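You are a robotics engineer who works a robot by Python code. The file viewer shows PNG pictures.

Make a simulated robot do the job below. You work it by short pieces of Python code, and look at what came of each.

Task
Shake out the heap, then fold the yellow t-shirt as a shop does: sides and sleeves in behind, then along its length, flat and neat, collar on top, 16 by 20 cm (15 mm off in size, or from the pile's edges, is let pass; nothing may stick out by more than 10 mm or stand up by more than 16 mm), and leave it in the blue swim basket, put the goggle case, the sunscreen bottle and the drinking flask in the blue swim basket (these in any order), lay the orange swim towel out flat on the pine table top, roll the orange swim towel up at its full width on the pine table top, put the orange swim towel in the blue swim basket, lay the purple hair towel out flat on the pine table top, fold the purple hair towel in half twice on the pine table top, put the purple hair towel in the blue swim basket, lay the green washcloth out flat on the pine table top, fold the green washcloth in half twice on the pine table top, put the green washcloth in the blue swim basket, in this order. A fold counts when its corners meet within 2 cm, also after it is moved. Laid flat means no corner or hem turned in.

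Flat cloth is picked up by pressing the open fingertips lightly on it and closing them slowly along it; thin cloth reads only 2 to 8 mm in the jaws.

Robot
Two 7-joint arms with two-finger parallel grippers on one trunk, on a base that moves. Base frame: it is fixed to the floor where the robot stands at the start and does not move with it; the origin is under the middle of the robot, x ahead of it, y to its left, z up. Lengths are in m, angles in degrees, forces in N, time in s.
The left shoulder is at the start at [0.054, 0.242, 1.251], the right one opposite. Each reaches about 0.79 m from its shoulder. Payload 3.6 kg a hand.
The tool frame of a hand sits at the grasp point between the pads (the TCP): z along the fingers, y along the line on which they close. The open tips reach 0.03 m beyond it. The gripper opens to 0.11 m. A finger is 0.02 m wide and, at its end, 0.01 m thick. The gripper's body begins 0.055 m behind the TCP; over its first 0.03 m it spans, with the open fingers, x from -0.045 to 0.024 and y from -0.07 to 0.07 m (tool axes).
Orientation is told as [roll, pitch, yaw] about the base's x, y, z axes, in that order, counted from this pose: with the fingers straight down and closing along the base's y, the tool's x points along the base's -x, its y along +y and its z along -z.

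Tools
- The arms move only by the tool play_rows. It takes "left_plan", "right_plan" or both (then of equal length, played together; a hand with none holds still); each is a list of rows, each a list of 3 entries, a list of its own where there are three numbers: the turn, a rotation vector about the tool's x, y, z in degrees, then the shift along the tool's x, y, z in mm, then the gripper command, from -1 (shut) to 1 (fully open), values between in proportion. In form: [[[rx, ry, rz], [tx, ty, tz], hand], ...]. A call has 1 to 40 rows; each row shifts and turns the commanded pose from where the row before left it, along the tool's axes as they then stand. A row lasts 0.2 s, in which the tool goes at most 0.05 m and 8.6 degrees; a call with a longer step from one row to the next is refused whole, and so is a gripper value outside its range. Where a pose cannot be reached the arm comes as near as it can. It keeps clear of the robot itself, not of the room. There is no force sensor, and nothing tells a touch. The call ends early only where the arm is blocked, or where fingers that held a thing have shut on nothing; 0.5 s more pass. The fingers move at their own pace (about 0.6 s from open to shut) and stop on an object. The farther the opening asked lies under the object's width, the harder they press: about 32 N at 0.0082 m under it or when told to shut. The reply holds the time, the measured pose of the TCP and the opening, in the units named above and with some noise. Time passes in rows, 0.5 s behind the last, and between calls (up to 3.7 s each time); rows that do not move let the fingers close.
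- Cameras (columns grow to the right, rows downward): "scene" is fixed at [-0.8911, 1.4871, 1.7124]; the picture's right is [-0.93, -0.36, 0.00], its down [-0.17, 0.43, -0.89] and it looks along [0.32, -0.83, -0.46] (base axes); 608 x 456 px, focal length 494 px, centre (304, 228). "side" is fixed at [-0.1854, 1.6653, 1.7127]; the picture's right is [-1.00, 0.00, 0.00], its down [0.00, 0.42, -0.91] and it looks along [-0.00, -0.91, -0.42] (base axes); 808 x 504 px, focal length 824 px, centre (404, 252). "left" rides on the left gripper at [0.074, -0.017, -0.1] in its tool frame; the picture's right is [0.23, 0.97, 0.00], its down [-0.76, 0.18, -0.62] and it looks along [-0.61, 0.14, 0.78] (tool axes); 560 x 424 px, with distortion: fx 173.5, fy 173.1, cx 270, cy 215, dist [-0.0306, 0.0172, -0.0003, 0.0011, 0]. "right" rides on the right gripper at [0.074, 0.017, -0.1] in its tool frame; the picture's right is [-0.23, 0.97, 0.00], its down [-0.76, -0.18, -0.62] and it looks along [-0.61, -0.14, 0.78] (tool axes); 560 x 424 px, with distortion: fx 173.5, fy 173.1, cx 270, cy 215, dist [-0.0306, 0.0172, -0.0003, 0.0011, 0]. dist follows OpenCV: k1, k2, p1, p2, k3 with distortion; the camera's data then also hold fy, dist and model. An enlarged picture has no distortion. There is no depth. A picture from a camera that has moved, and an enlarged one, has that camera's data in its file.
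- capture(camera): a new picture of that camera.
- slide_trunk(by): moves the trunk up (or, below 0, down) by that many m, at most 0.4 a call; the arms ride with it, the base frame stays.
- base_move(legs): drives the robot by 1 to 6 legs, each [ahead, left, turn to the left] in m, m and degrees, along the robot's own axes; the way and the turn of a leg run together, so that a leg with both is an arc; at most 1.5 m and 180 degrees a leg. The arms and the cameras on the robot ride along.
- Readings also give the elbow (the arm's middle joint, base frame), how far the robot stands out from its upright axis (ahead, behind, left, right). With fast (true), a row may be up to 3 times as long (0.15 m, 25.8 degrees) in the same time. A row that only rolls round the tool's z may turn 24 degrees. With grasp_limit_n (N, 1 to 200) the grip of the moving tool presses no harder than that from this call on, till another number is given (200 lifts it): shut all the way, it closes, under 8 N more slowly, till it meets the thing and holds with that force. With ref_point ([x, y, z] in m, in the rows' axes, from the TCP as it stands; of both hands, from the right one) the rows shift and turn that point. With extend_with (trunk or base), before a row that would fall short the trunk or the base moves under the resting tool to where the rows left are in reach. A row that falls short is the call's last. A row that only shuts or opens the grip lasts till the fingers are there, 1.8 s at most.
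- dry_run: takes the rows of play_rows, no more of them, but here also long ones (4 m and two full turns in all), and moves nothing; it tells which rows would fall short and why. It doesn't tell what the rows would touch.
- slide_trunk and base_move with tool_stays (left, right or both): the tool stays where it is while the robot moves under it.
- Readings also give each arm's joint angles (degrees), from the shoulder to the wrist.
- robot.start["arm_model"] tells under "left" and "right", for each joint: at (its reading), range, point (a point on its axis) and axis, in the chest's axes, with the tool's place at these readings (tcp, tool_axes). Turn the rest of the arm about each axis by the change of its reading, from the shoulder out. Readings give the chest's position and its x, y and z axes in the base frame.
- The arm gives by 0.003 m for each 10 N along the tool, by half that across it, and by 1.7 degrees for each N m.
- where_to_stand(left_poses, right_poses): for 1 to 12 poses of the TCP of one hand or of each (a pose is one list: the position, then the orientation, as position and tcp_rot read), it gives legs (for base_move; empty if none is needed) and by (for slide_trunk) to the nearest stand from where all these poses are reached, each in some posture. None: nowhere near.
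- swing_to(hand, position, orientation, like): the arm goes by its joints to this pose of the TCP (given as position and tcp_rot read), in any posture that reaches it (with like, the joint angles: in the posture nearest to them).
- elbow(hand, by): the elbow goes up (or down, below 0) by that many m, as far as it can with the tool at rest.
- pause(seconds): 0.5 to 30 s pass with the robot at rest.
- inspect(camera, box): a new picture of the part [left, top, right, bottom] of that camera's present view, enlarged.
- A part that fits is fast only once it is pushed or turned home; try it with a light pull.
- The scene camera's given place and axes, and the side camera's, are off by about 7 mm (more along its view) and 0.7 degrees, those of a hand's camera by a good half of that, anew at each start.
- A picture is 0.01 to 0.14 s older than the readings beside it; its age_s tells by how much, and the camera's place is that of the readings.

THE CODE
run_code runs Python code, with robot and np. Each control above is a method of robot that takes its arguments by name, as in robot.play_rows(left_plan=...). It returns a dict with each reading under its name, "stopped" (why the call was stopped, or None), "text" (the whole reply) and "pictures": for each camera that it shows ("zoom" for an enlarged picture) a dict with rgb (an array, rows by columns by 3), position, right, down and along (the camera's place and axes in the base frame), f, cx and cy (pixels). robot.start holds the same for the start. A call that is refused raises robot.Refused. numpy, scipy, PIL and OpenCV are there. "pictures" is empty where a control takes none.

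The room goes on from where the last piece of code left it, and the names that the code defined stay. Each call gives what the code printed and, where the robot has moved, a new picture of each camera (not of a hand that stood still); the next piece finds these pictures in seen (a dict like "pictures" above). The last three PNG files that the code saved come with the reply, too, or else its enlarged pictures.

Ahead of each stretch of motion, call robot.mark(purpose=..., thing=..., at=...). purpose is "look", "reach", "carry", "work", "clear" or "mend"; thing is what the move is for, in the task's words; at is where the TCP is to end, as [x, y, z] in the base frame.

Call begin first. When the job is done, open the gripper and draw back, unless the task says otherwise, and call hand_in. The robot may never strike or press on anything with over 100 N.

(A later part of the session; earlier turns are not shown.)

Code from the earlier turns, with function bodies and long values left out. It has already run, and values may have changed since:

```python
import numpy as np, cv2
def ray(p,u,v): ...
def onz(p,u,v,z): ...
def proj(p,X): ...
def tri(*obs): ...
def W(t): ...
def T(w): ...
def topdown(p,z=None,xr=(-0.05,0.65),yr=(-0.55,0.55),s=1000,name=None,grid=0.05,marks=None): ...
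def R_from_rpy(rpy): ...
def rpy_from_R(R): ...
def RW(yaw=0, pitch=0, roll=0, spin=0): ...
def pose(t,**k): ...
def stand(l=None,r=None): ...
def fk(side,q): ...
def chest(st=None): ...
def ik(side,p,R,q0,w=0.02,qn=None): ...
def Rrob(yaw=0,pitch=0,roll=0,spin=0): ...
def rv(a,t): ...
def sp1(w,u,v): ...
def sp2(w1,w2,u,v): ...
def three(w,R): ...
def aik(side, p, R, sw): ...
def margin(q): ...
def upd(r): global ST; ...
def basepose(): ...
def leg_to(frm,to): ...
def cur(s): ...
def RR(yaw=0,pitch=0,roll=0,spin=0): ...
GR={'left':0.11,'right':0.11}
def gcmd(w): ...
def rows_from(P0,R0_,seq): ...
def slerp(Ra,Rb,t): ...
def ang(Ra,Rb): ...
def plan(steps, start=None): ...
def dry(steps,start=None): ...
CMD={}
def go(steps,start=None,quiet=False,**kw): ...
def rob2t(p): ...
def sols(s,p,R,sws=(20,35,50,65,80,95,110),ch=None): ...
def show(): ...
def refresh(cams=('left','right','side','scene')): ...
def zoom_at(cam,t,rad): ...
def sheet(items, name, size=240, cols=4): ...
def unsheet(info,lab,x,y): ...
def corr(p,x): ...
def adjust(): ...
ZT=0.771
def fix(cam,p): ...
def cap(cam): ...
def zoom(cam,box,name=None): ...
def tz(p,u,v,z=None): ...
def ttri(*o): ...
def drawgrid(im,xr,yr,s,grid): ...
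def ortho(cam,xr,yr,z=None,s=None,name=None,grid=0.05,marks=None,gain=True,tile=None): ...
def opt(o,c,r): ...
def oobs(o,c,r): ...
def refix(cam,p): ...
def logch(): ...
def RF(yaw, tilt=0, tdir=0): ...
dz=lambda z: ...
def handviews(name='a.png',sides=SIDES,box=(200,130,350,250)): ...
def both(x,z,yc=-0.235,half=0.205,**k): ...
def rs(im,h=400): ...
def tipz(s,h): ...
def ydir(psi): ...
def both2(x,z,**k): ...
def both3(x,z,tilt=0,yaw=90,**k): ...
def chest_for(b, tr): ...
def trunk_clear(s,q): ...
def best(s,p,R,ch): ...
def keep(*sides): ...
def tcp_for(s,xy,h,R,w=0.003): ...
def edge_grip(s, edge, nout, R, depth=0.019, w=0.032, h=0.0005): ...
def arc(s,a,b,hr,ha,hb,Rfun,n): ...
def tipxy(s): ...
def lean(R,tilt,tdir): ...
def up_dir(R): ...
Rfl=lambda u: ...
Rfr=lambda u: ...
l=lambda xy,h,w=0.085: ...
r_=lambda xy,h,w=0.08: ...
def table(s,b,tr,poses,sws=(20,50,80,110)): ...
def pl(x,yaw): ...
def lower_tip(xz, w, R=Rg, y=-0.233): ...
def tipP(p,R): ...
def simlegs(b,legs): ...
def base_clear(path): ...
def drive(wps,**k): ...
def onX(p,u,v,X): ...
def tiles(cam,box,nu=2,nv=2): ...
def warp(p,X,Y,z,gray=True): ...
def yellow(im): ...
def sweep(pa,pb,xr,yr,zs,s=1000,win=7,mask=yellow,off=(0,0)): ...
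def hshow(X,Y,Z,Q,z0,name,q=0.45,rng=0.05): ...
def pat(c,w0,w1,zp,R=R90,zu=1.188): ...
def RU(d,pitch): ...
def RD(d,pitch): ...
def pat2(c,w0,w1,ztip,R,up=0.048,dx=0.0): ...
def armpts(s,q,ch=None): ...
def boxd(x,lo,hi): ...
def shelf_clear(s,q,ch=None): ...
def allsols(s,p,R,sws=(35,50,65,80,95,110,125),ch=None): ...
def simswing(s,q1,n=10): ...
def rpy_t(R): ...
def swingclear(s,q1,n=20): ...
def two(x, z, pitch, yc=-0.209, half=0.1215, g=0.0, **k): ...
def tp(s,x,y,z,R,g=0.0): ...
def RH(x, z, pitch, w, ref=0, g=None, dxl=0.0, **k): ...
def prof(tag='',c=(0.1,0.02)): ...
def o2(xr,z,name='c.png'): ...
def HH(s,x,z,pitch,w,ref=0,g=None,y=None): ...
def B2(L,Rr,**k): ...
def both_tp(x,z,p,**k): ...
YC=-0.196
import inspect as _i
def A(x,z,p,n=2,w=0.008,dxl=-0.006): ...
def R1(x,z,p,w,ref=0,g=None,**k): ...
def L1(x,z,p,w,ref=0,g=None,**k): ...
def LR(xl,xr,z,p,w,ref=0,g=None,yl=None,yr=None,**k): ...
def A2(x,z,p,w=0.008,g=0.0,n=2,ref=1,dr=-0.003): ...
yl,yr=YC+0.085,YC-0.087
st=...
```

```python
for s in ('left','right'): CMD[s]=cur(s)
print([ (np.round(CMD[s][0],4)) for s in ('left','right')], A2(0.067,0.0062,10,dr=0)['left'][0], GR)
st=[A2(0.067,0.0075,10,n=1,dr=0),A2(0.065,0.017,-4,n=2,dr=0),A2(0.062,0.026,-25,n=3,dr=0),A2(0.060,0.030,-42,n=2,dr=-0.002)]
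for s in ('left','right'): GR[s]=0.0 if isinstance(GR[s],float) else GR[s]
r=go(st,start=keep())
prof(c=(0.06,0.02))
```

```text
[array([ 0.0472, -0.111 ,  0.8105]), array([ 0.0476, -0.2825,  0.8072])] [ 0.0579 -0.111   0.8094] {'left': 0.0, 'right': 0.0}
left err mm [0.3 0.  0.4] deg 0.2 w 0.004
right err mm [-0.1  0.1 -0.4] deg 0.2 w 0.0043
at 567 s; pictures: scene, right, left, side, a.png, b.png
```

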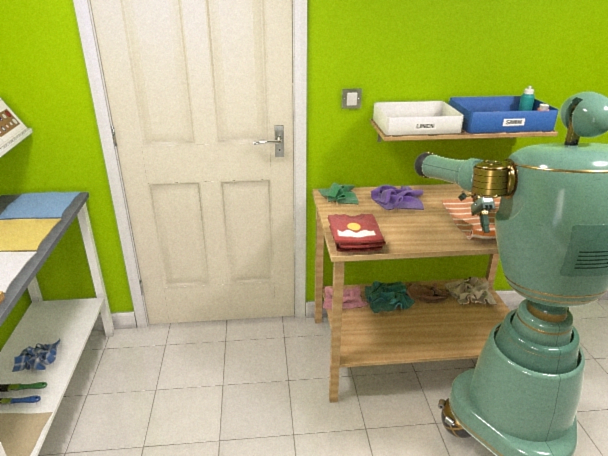

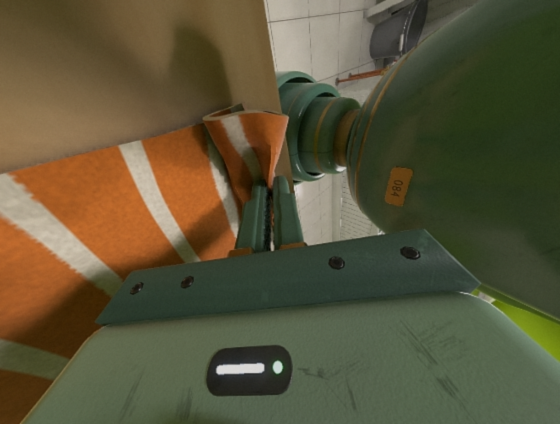

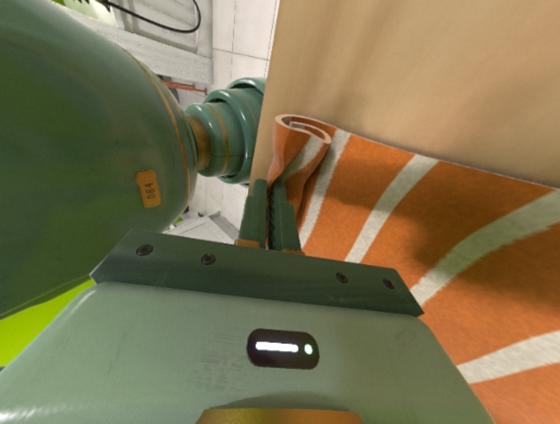

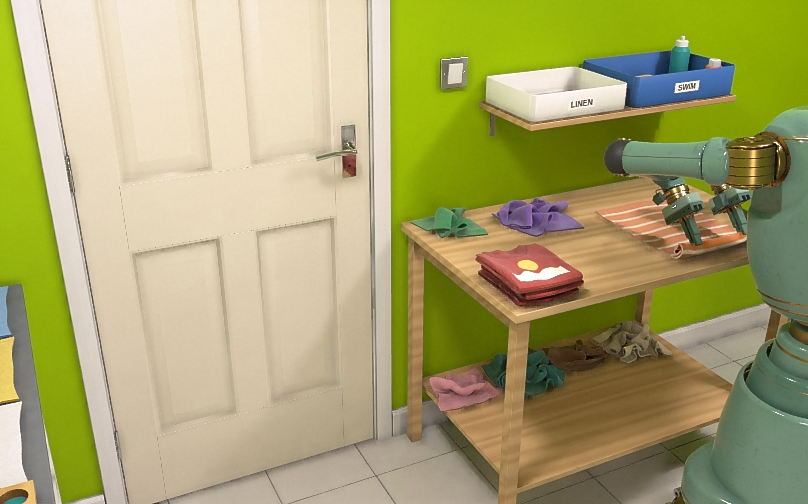

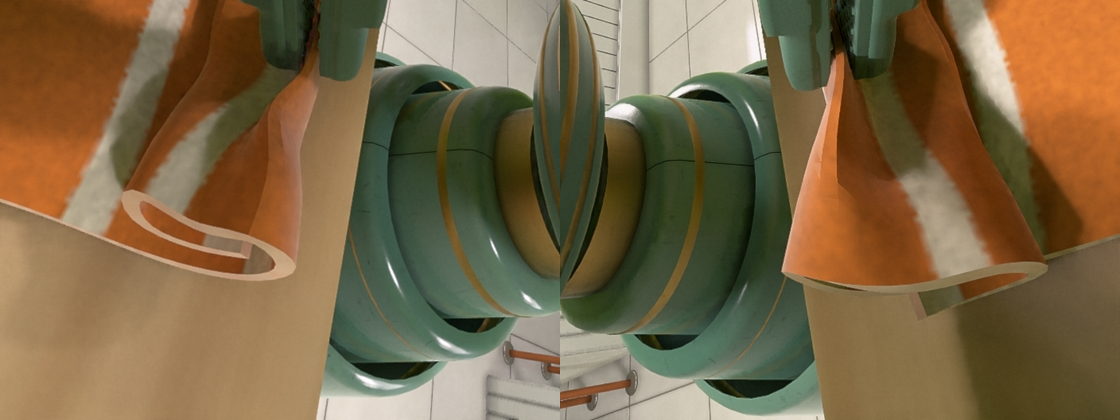

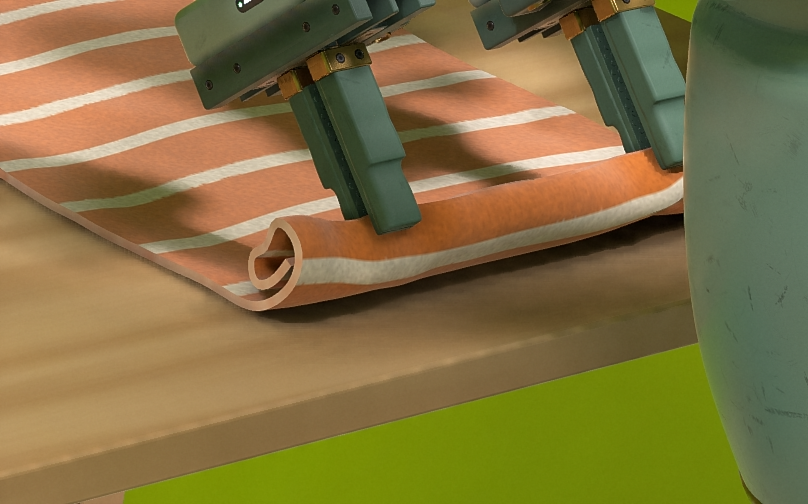

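```python
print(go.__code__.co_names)
st=[A2(0.072,0.035,-43,n=2,dr=-0.002),A2(0.090,0.036,-44,n=2,dr=0.0)]
r=go(st,start=keep())
prof(c=(0.08,0.02))
```

```text
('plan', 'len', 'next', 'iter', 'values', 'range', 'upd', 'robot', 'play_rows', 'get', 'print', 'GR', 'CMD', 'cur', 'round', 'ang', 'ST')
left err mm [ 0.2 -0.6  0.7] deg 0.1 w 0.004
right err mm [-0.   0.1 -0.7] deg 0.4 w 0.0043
at 568 s; pictures: scene, right, left, side, a.png, b.png
```

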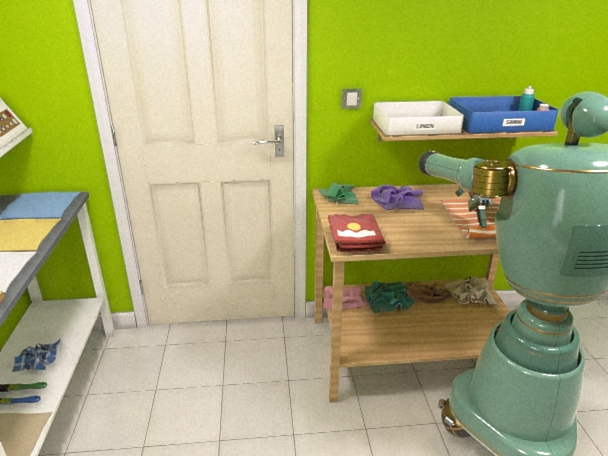

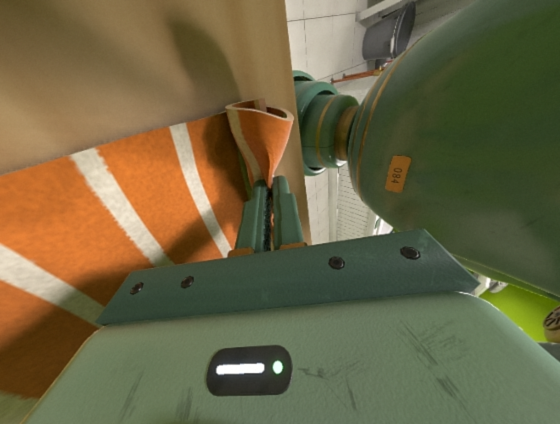

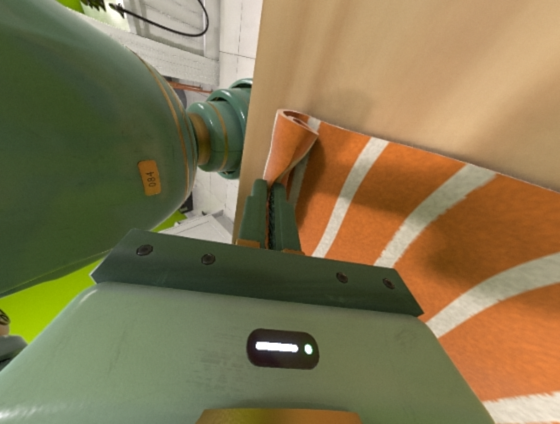

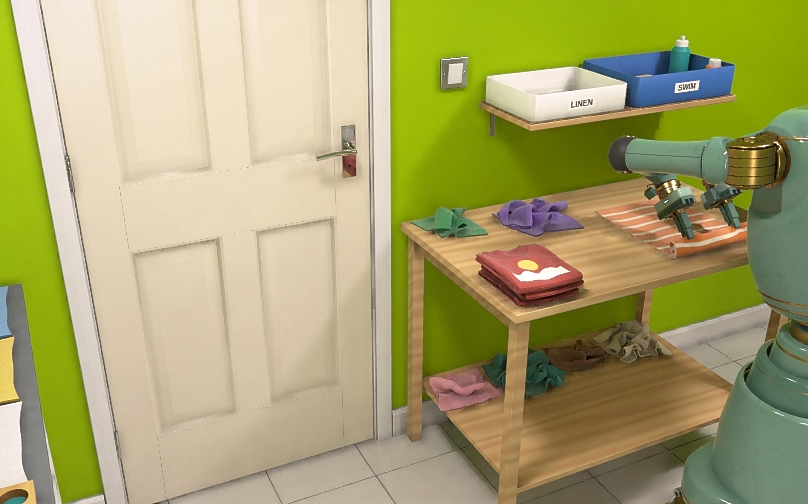

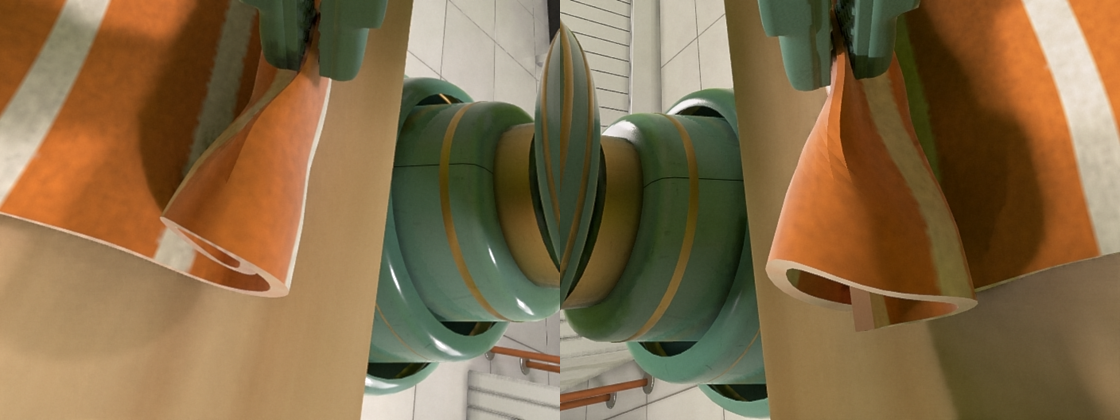

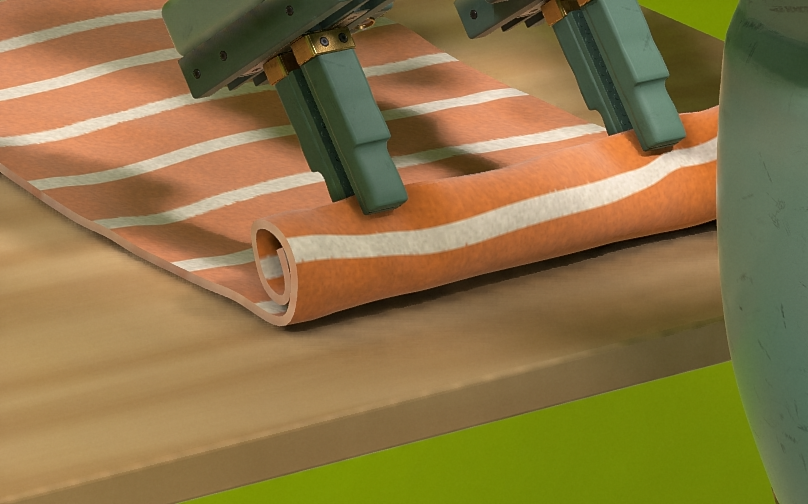

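```python
st=[A2(0.106,0.030,-44,n=2,dr=0.0),A2(0.120,0.013,-44,n=3,dr=0.001)]
r=go(st,start=keep())
prof(c=(0.10,0.02))
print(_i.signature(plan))
for sl in (False,True):
    s=A2(0.120,0.013,-44,w=0.04,g=None,n=4); 
    if sl: s['slow']=True
    out=plan([s],keep())
    o=out[0] if isinstance(out,tuple) else out
    print(sl,{k:[round(row[2],2) for row in v] for k,v in o.items()})
```

```text
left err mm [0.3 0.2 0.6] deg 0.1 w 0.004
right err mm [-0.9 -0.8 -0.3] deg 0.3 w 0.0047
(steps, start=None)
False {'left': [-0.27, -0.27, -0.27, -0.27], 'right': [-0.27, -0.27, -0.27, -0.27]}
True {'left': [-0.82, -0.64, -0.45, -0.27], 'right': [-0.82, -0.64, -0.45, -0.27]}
at 570 s; pictures: scene, right, left, side, a.png, b.png
```

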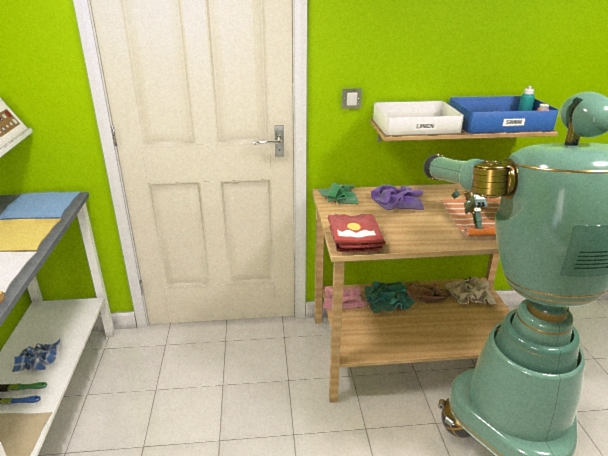

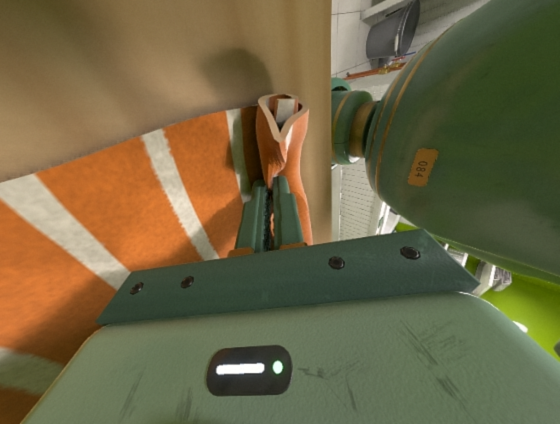

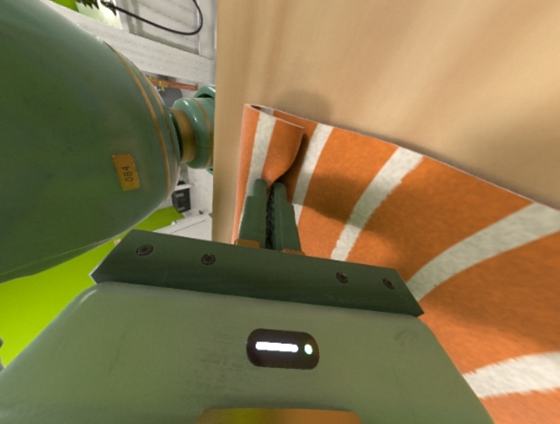

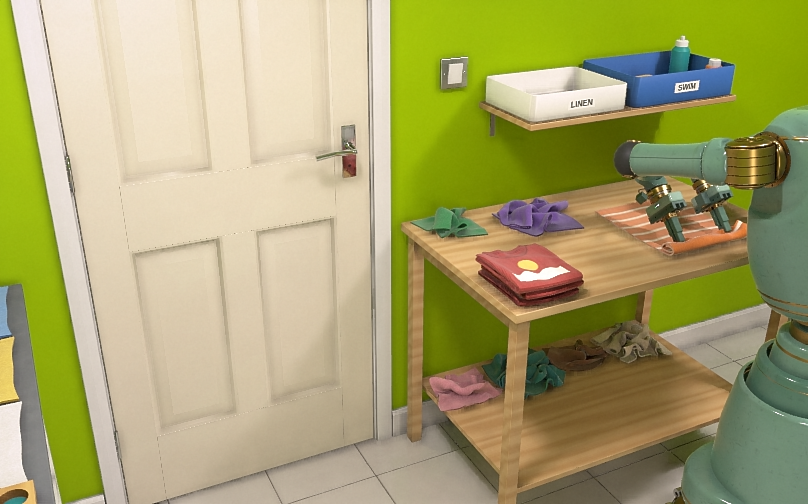

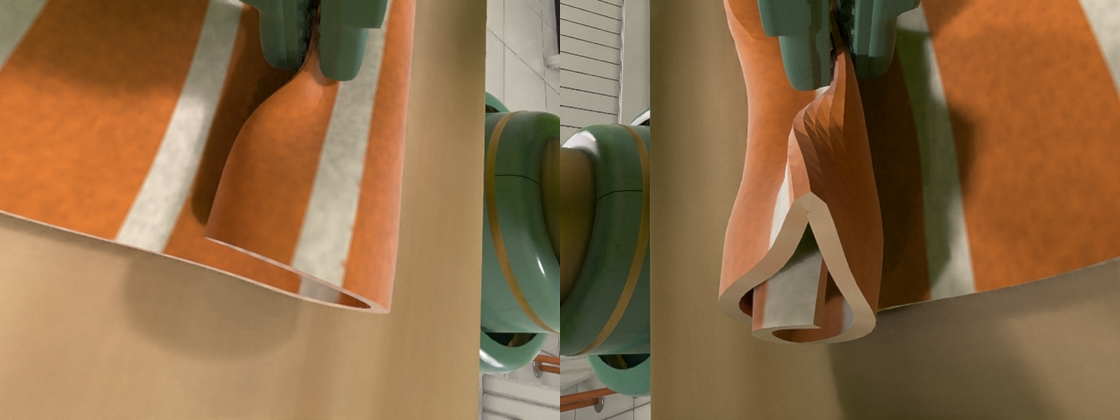

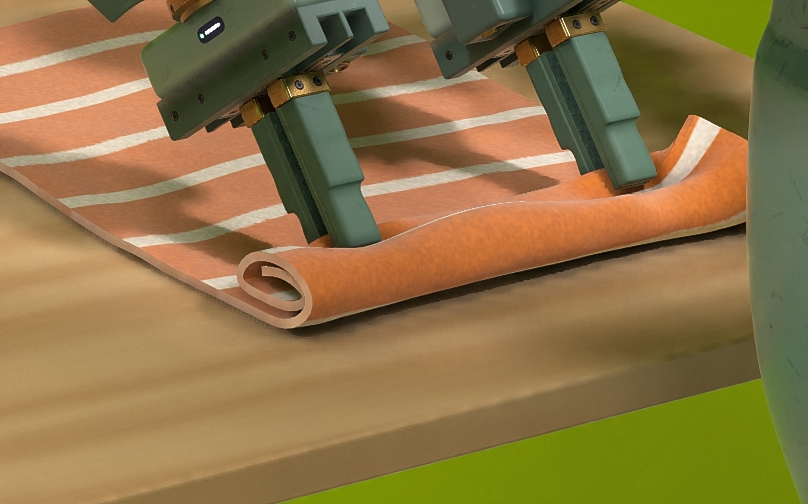

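```python
def S1(s,x,z,p,w,ref=1,g=None,n=2,y=None,slow=True):
    return {s:HH(s,x,z,p,w,ref=ref,g=g,y=(yl if s=='left' else yr) if y is None else y),'n':n,'slow':slow}
r=go([A2(0.129,0.013,-44,n=2,dr=0.002)],start=keep())
st=[S1('left',0.131,0.013,-44,0.014,n=2,slow=False),S1('left',0.146,0.024,-42,0.016,n=2),S1('left',0.140,0.048,-22,0.03,n=3),S1('left',0.108,0.048,6,0.048,n=4)]
r=go(st,start=keep('left'))
refresh(); prof(c=(0.09,0.015)); o2((0.03,0.19),0.016)
```

```text
left err mm [-0.1 -0.2  0.5] deg 0.2 w 0.004
right err mm [-0.8  0.2 -0.3] deg 0.3 w 0.0047
left err mm [0.4 0.5 0.1] deg 0.5 w 0.0475
None left scale 3000 cam at [ 0.053 -0.034  0.943]
None right scale 3000 cam at [ 0.204 -0.353  0.887]
at 573 s; pictures: scene, right, left, side, a.png, b.png, c.png
```

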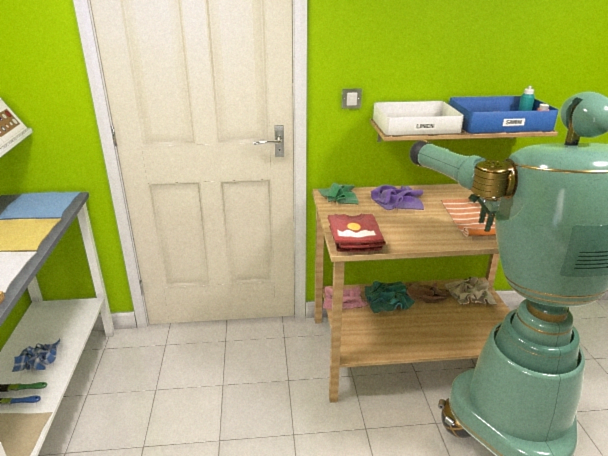

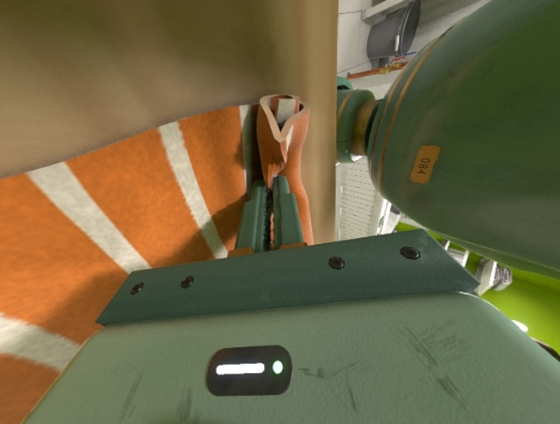

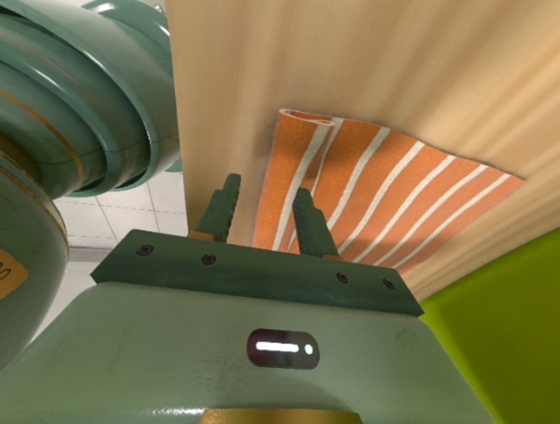

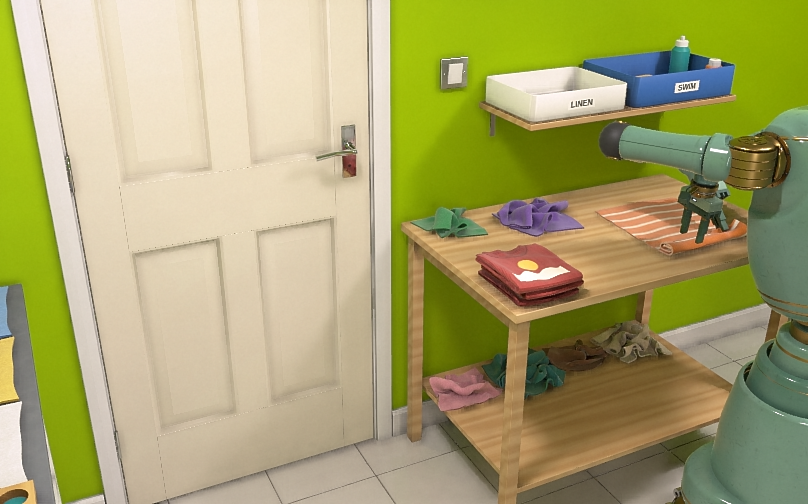

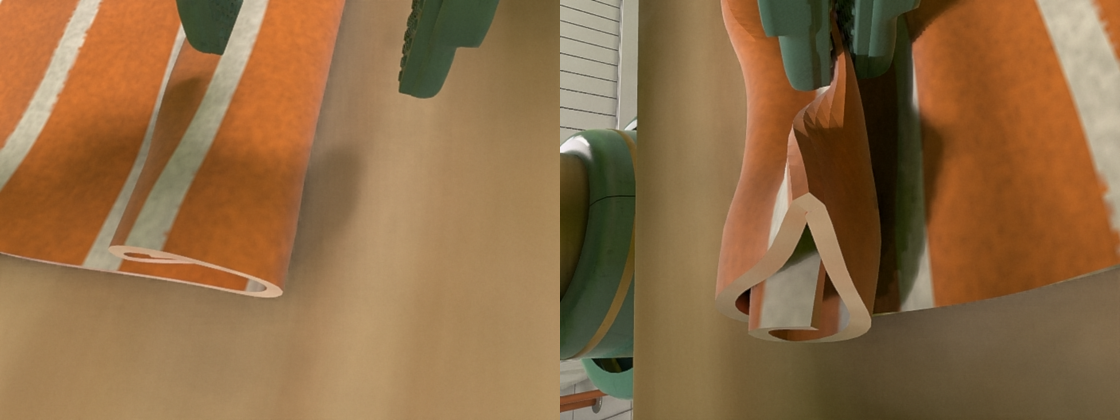

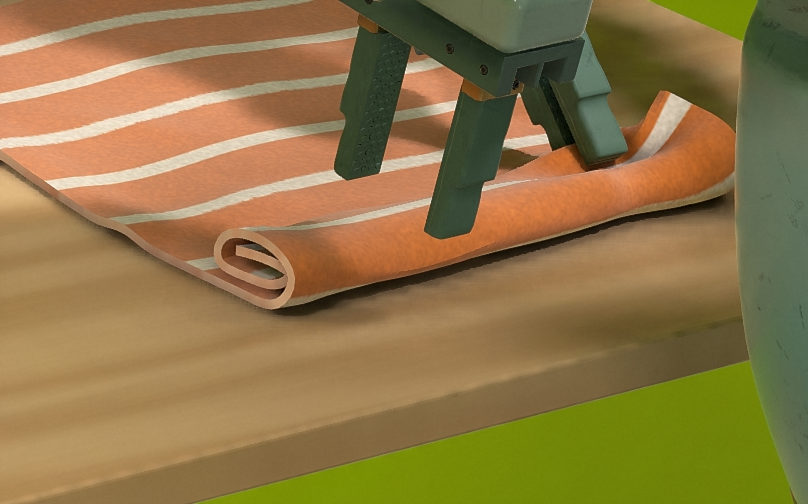

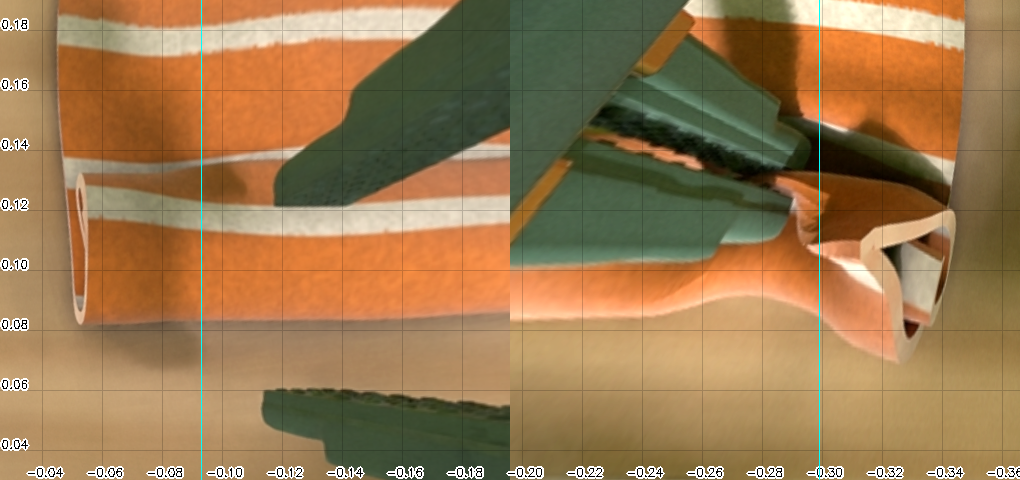

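```python
r=go([S1('left',0.112,0.032,10,0.046,n=2),S1('left',0.112,0.013,12,0.046,n=2)],start=keep('left'))
st=[S1('right',0.133,0.013,-44,0.014,n=2,slow=False),S1('right',0.148,0.024,-42,0.016,n=2),S1('right',0.142,0.050,-22,0.03,n=3),S1('right',0.112,0.050,6,0.048,n=4)]
r=go(st,start=keep('right'))
refresh(); prof(c=(0.10,0.015)); o2((0.03,0.19),0.016)
```

```text
left err mm [-0.4  0.2  0.5] deg 0.1 w 0.0479
right err mm [-0.5  0.2 -0.6] deg 0.3 w 0.0479
None left scale 3000 cam at [ 0.046 -0.035  0.902]
None right scale 3000 cam at [ 0.06  -0.353  0.941]
at 577 s; pictures: scene, right, left, side, a.png, b.png, c.png
```

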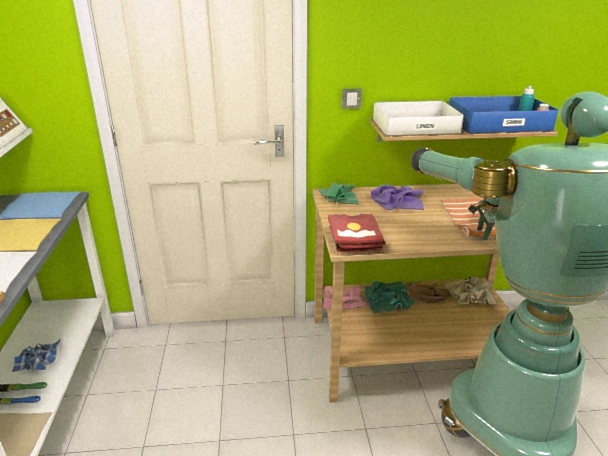

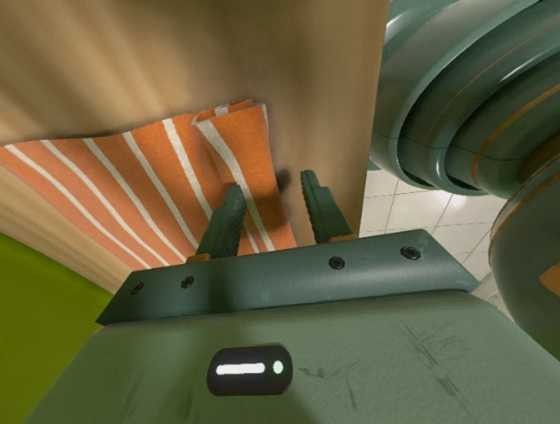

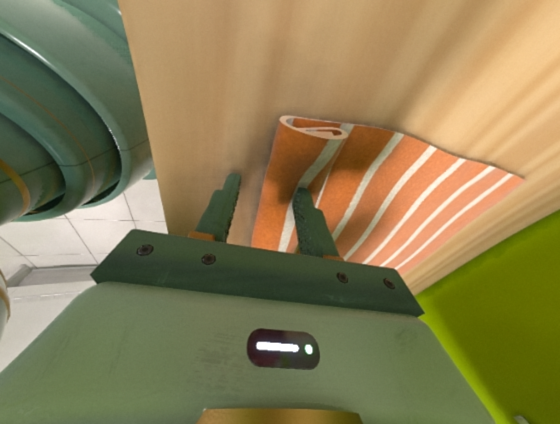

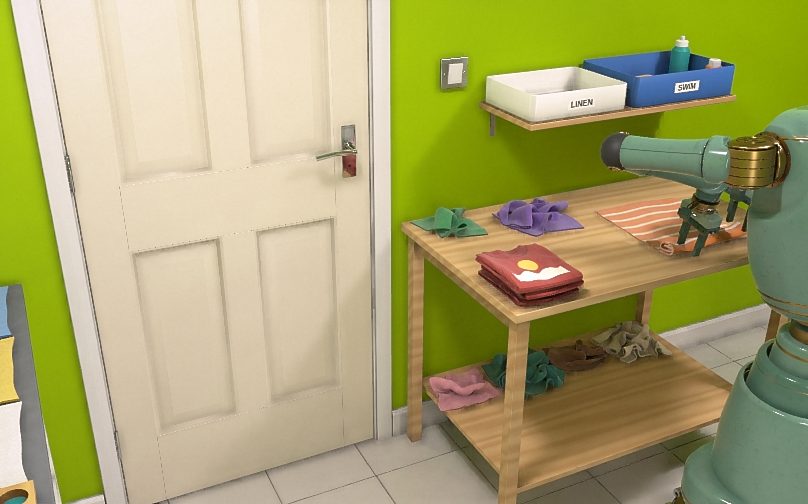

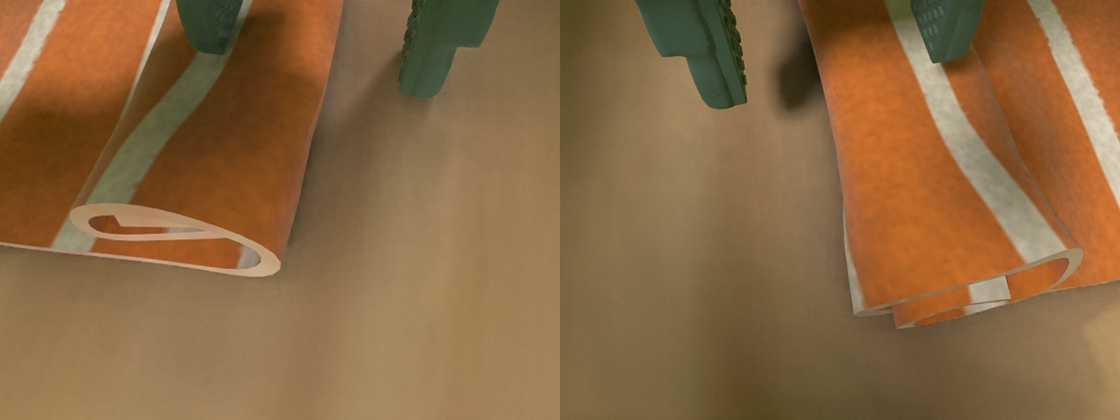

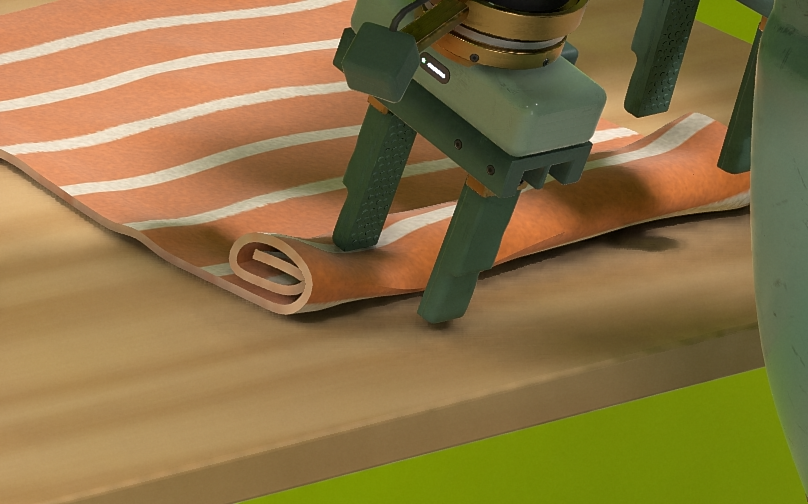

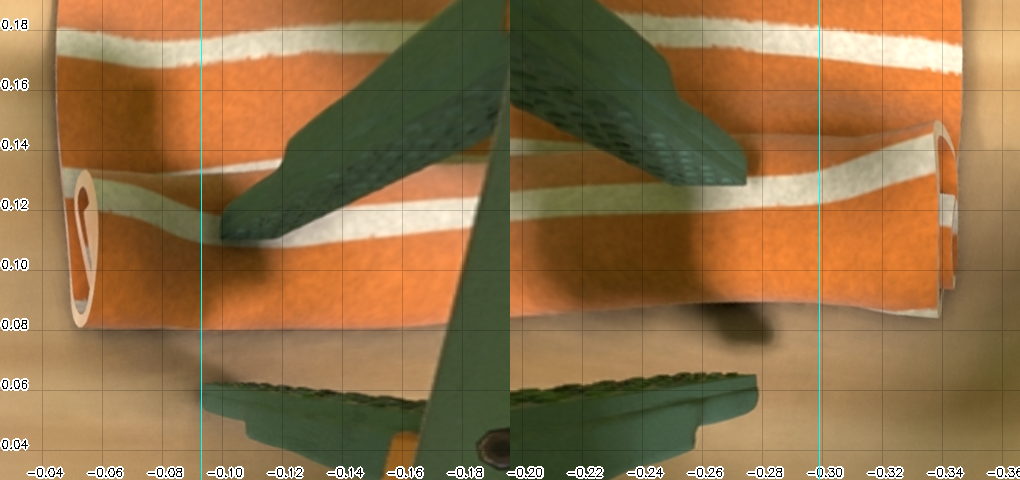

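```python
def A3(x,z,p,w=0.008,g=0.0,n=2,ref=1,dr=0.0,slow=False): 
    d=LR(x,x+dr,z,p,w,ref=ref,g=g,yl=yl,yr=yr,n=n); d['slow']=slow; return d
r=go([S1('right',0.119,0.032,10,0.046,n=2),S1('right',0.119,0.013,12,0.046,n=2)],start=keep('right'))
D=0.007
st=[A3(0.112,0.0115,12,w=0.044,g=None,n=1,dr=D),A3(0.112,0.009,12,w=0.006,g=0.0,n=8,dr=D,slow=True),A3(0.112,0.009,12,w=0.008,n=1,dr=D),
    A3(0.111,0.019,-4,dr=D),A3(0.108,0.028,-25,n=3,dr=D),A3(0.109,0.034,-42,dr=D)]
r=go(st,start=keep())
prof(c=(0.11,0.02))
```

```text
right err mm [-0.7  0.6  0.8] deg 0.2 w 0.045
left err mm [-0.3 -0.2  0.6] deg 0.3 w 0.0043
right err mm [-0.3  0.4 -0.3] deg 0.4 w 0.0072
at 582 s; pictures: scene, right, left, side, a.png, b.png
```

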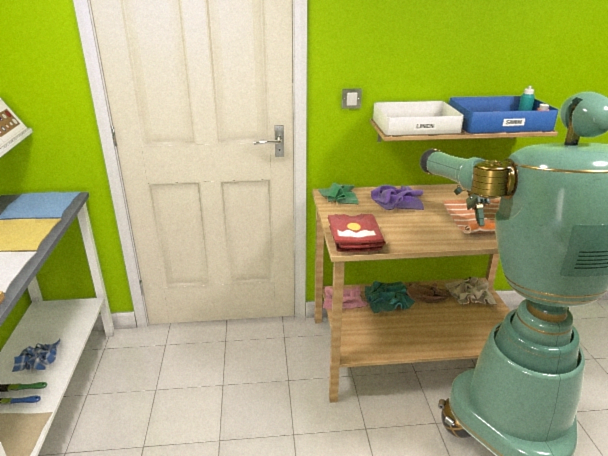

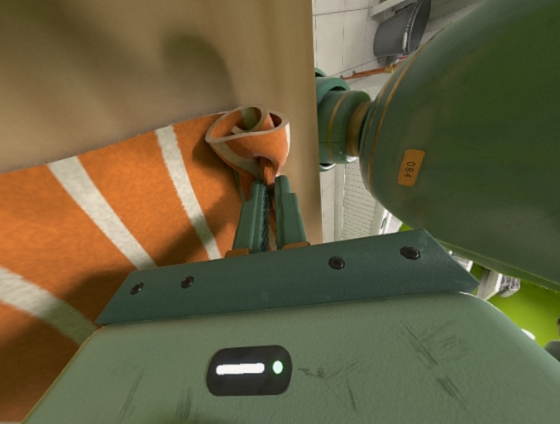

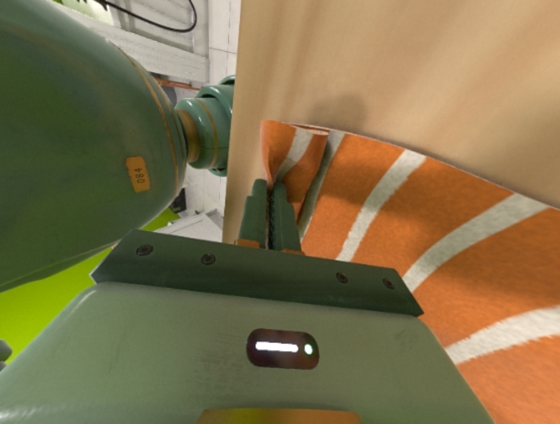

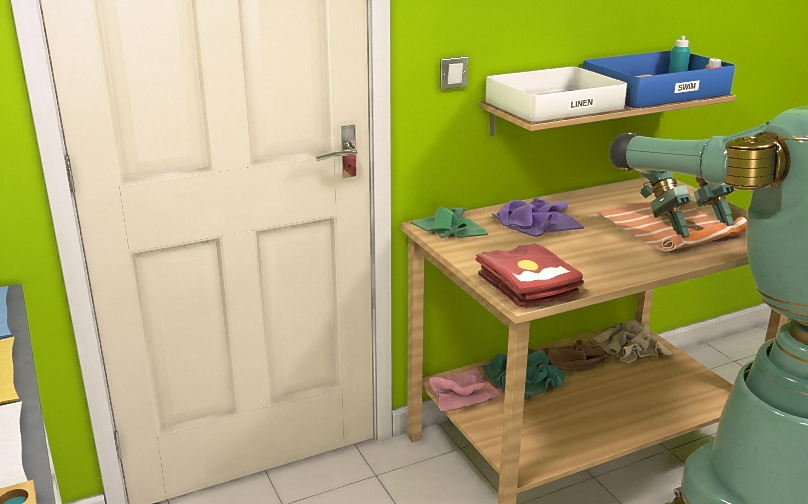

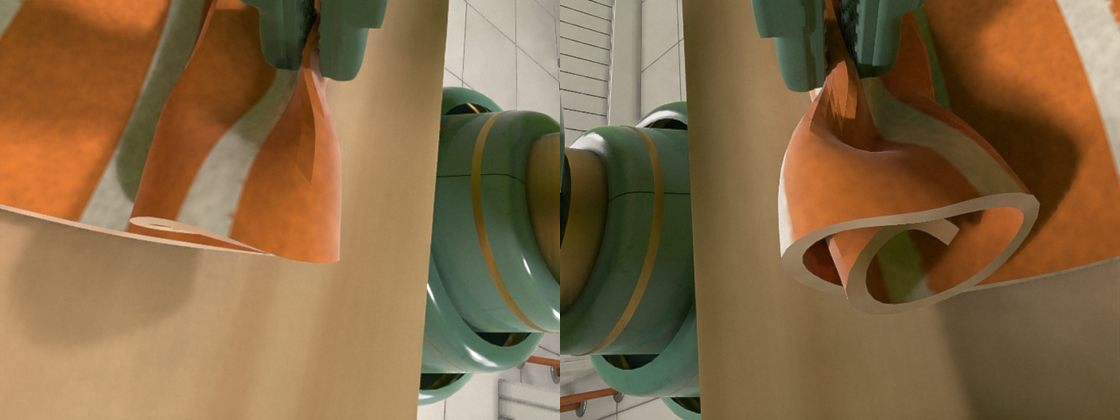

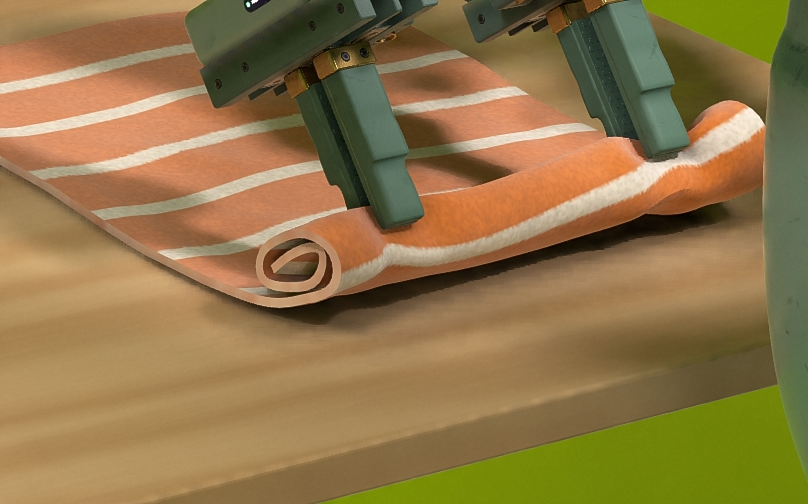

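```python
st=[A3(0.123,0.040,-43,dr=D),A3(0.143,0.041,-44,dr=D),A3(0.160,0.034,-44,dr=D)]
r=go(st,start=keep())
prof(c=(0.14,0.02))
```

```text
left err mm [ 0.2 -0.4 -0.4] deg 0.2 w 0.0043
right err mm [-0.3 -0.4 -0.3] deg 0.3 w 0.0072
at 584 s; pictures: scene, right, left, side, a.png, b.png
```

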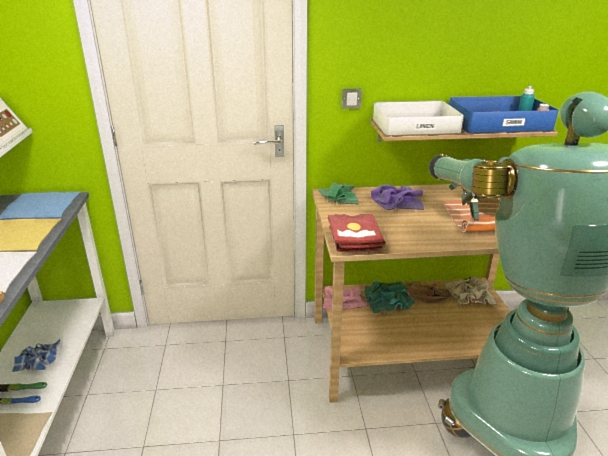

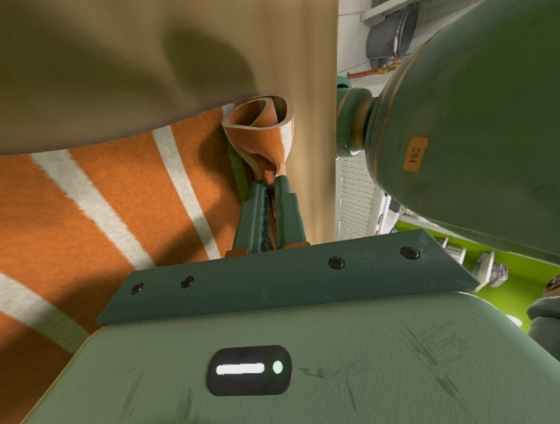

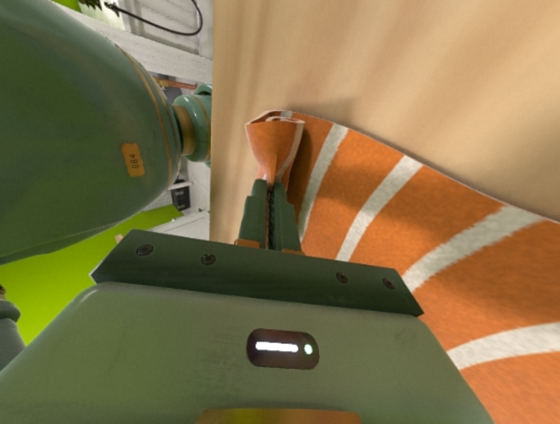

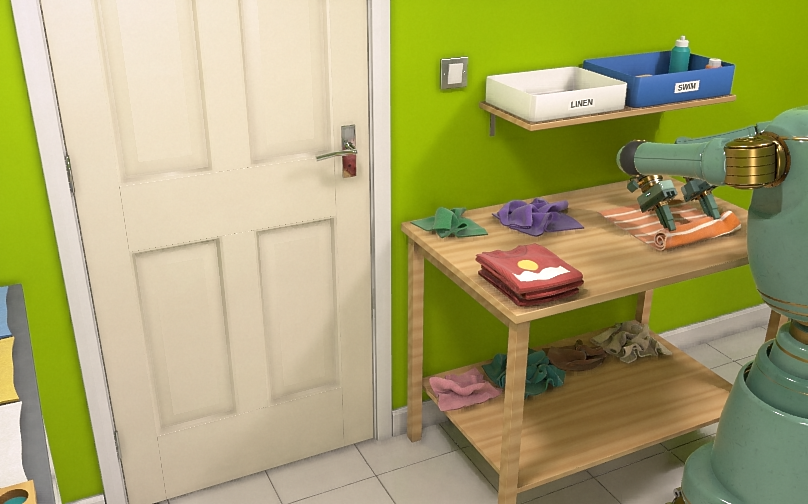

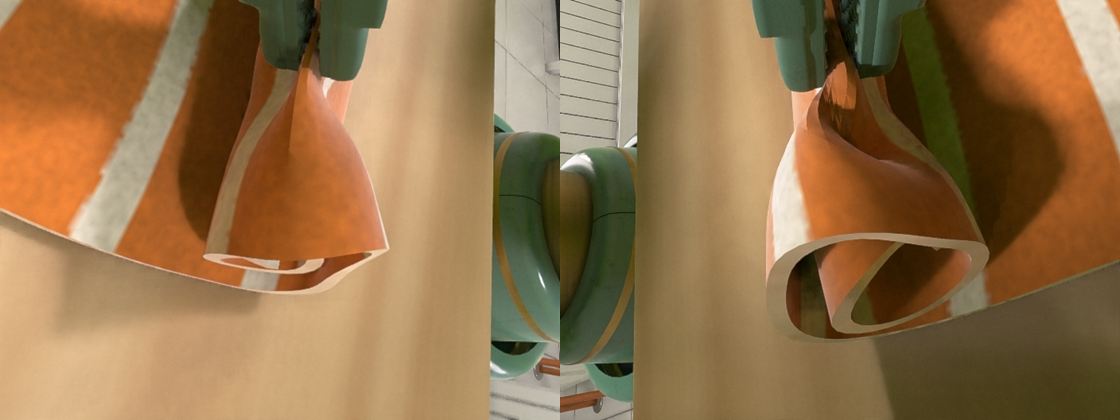

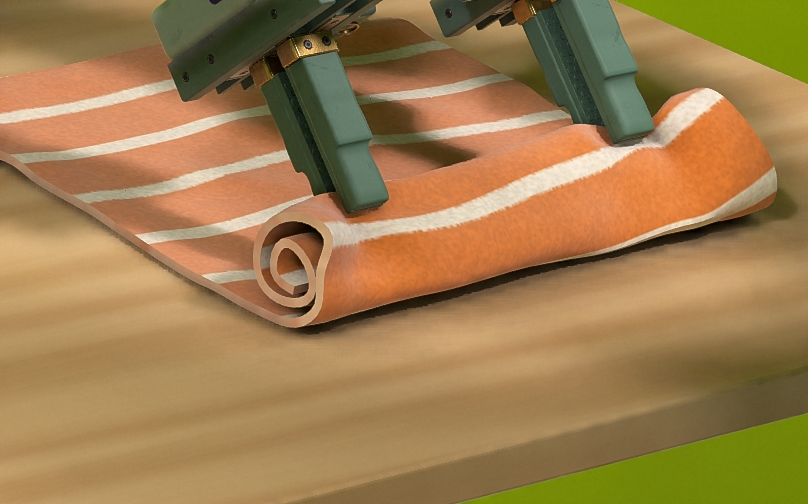

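```python
st=[A3(0.174,0.025,-44,dr=D),A3(0.184,0.014,-44,dr=D)]
r=go(st,start=keep())
def slipout(s,x,xh,zh=0.058,wh=0.052):
    return [S1(s,x+0.002,0.014,-44,0.017,n=2,slow=False),S1(s,x+0.018,0.026,-42,0.019,n=2),S1(s,x+0.012,zh,-22,0.032,n=3),S1(s,xh,zh,6,wh,n=4)]
r=go(slipout('left',0.184,0.166),start=keep('left'))
refresh(); prof(c=(0.15,0.015)); o2((0.08,0.24),0.018)
```

```text
left err mm [-0.1  0.1  0.3] deg 0.3 w 0.0043
right err mm [-0.7 -0.2 -0.1] deg 0.4 w 0.0072
left err mm [-0.2 -0.4 -0.1] deg 0.4 w 0.0526
None left scale 3000 cam at [ 0.109 -0.035  0.953]
None right scale 3000 cam at [ 0.264 -0.354  0.889]
at 588 s; pictures: scene, right, left, side, a.png, b.png, c.png
```

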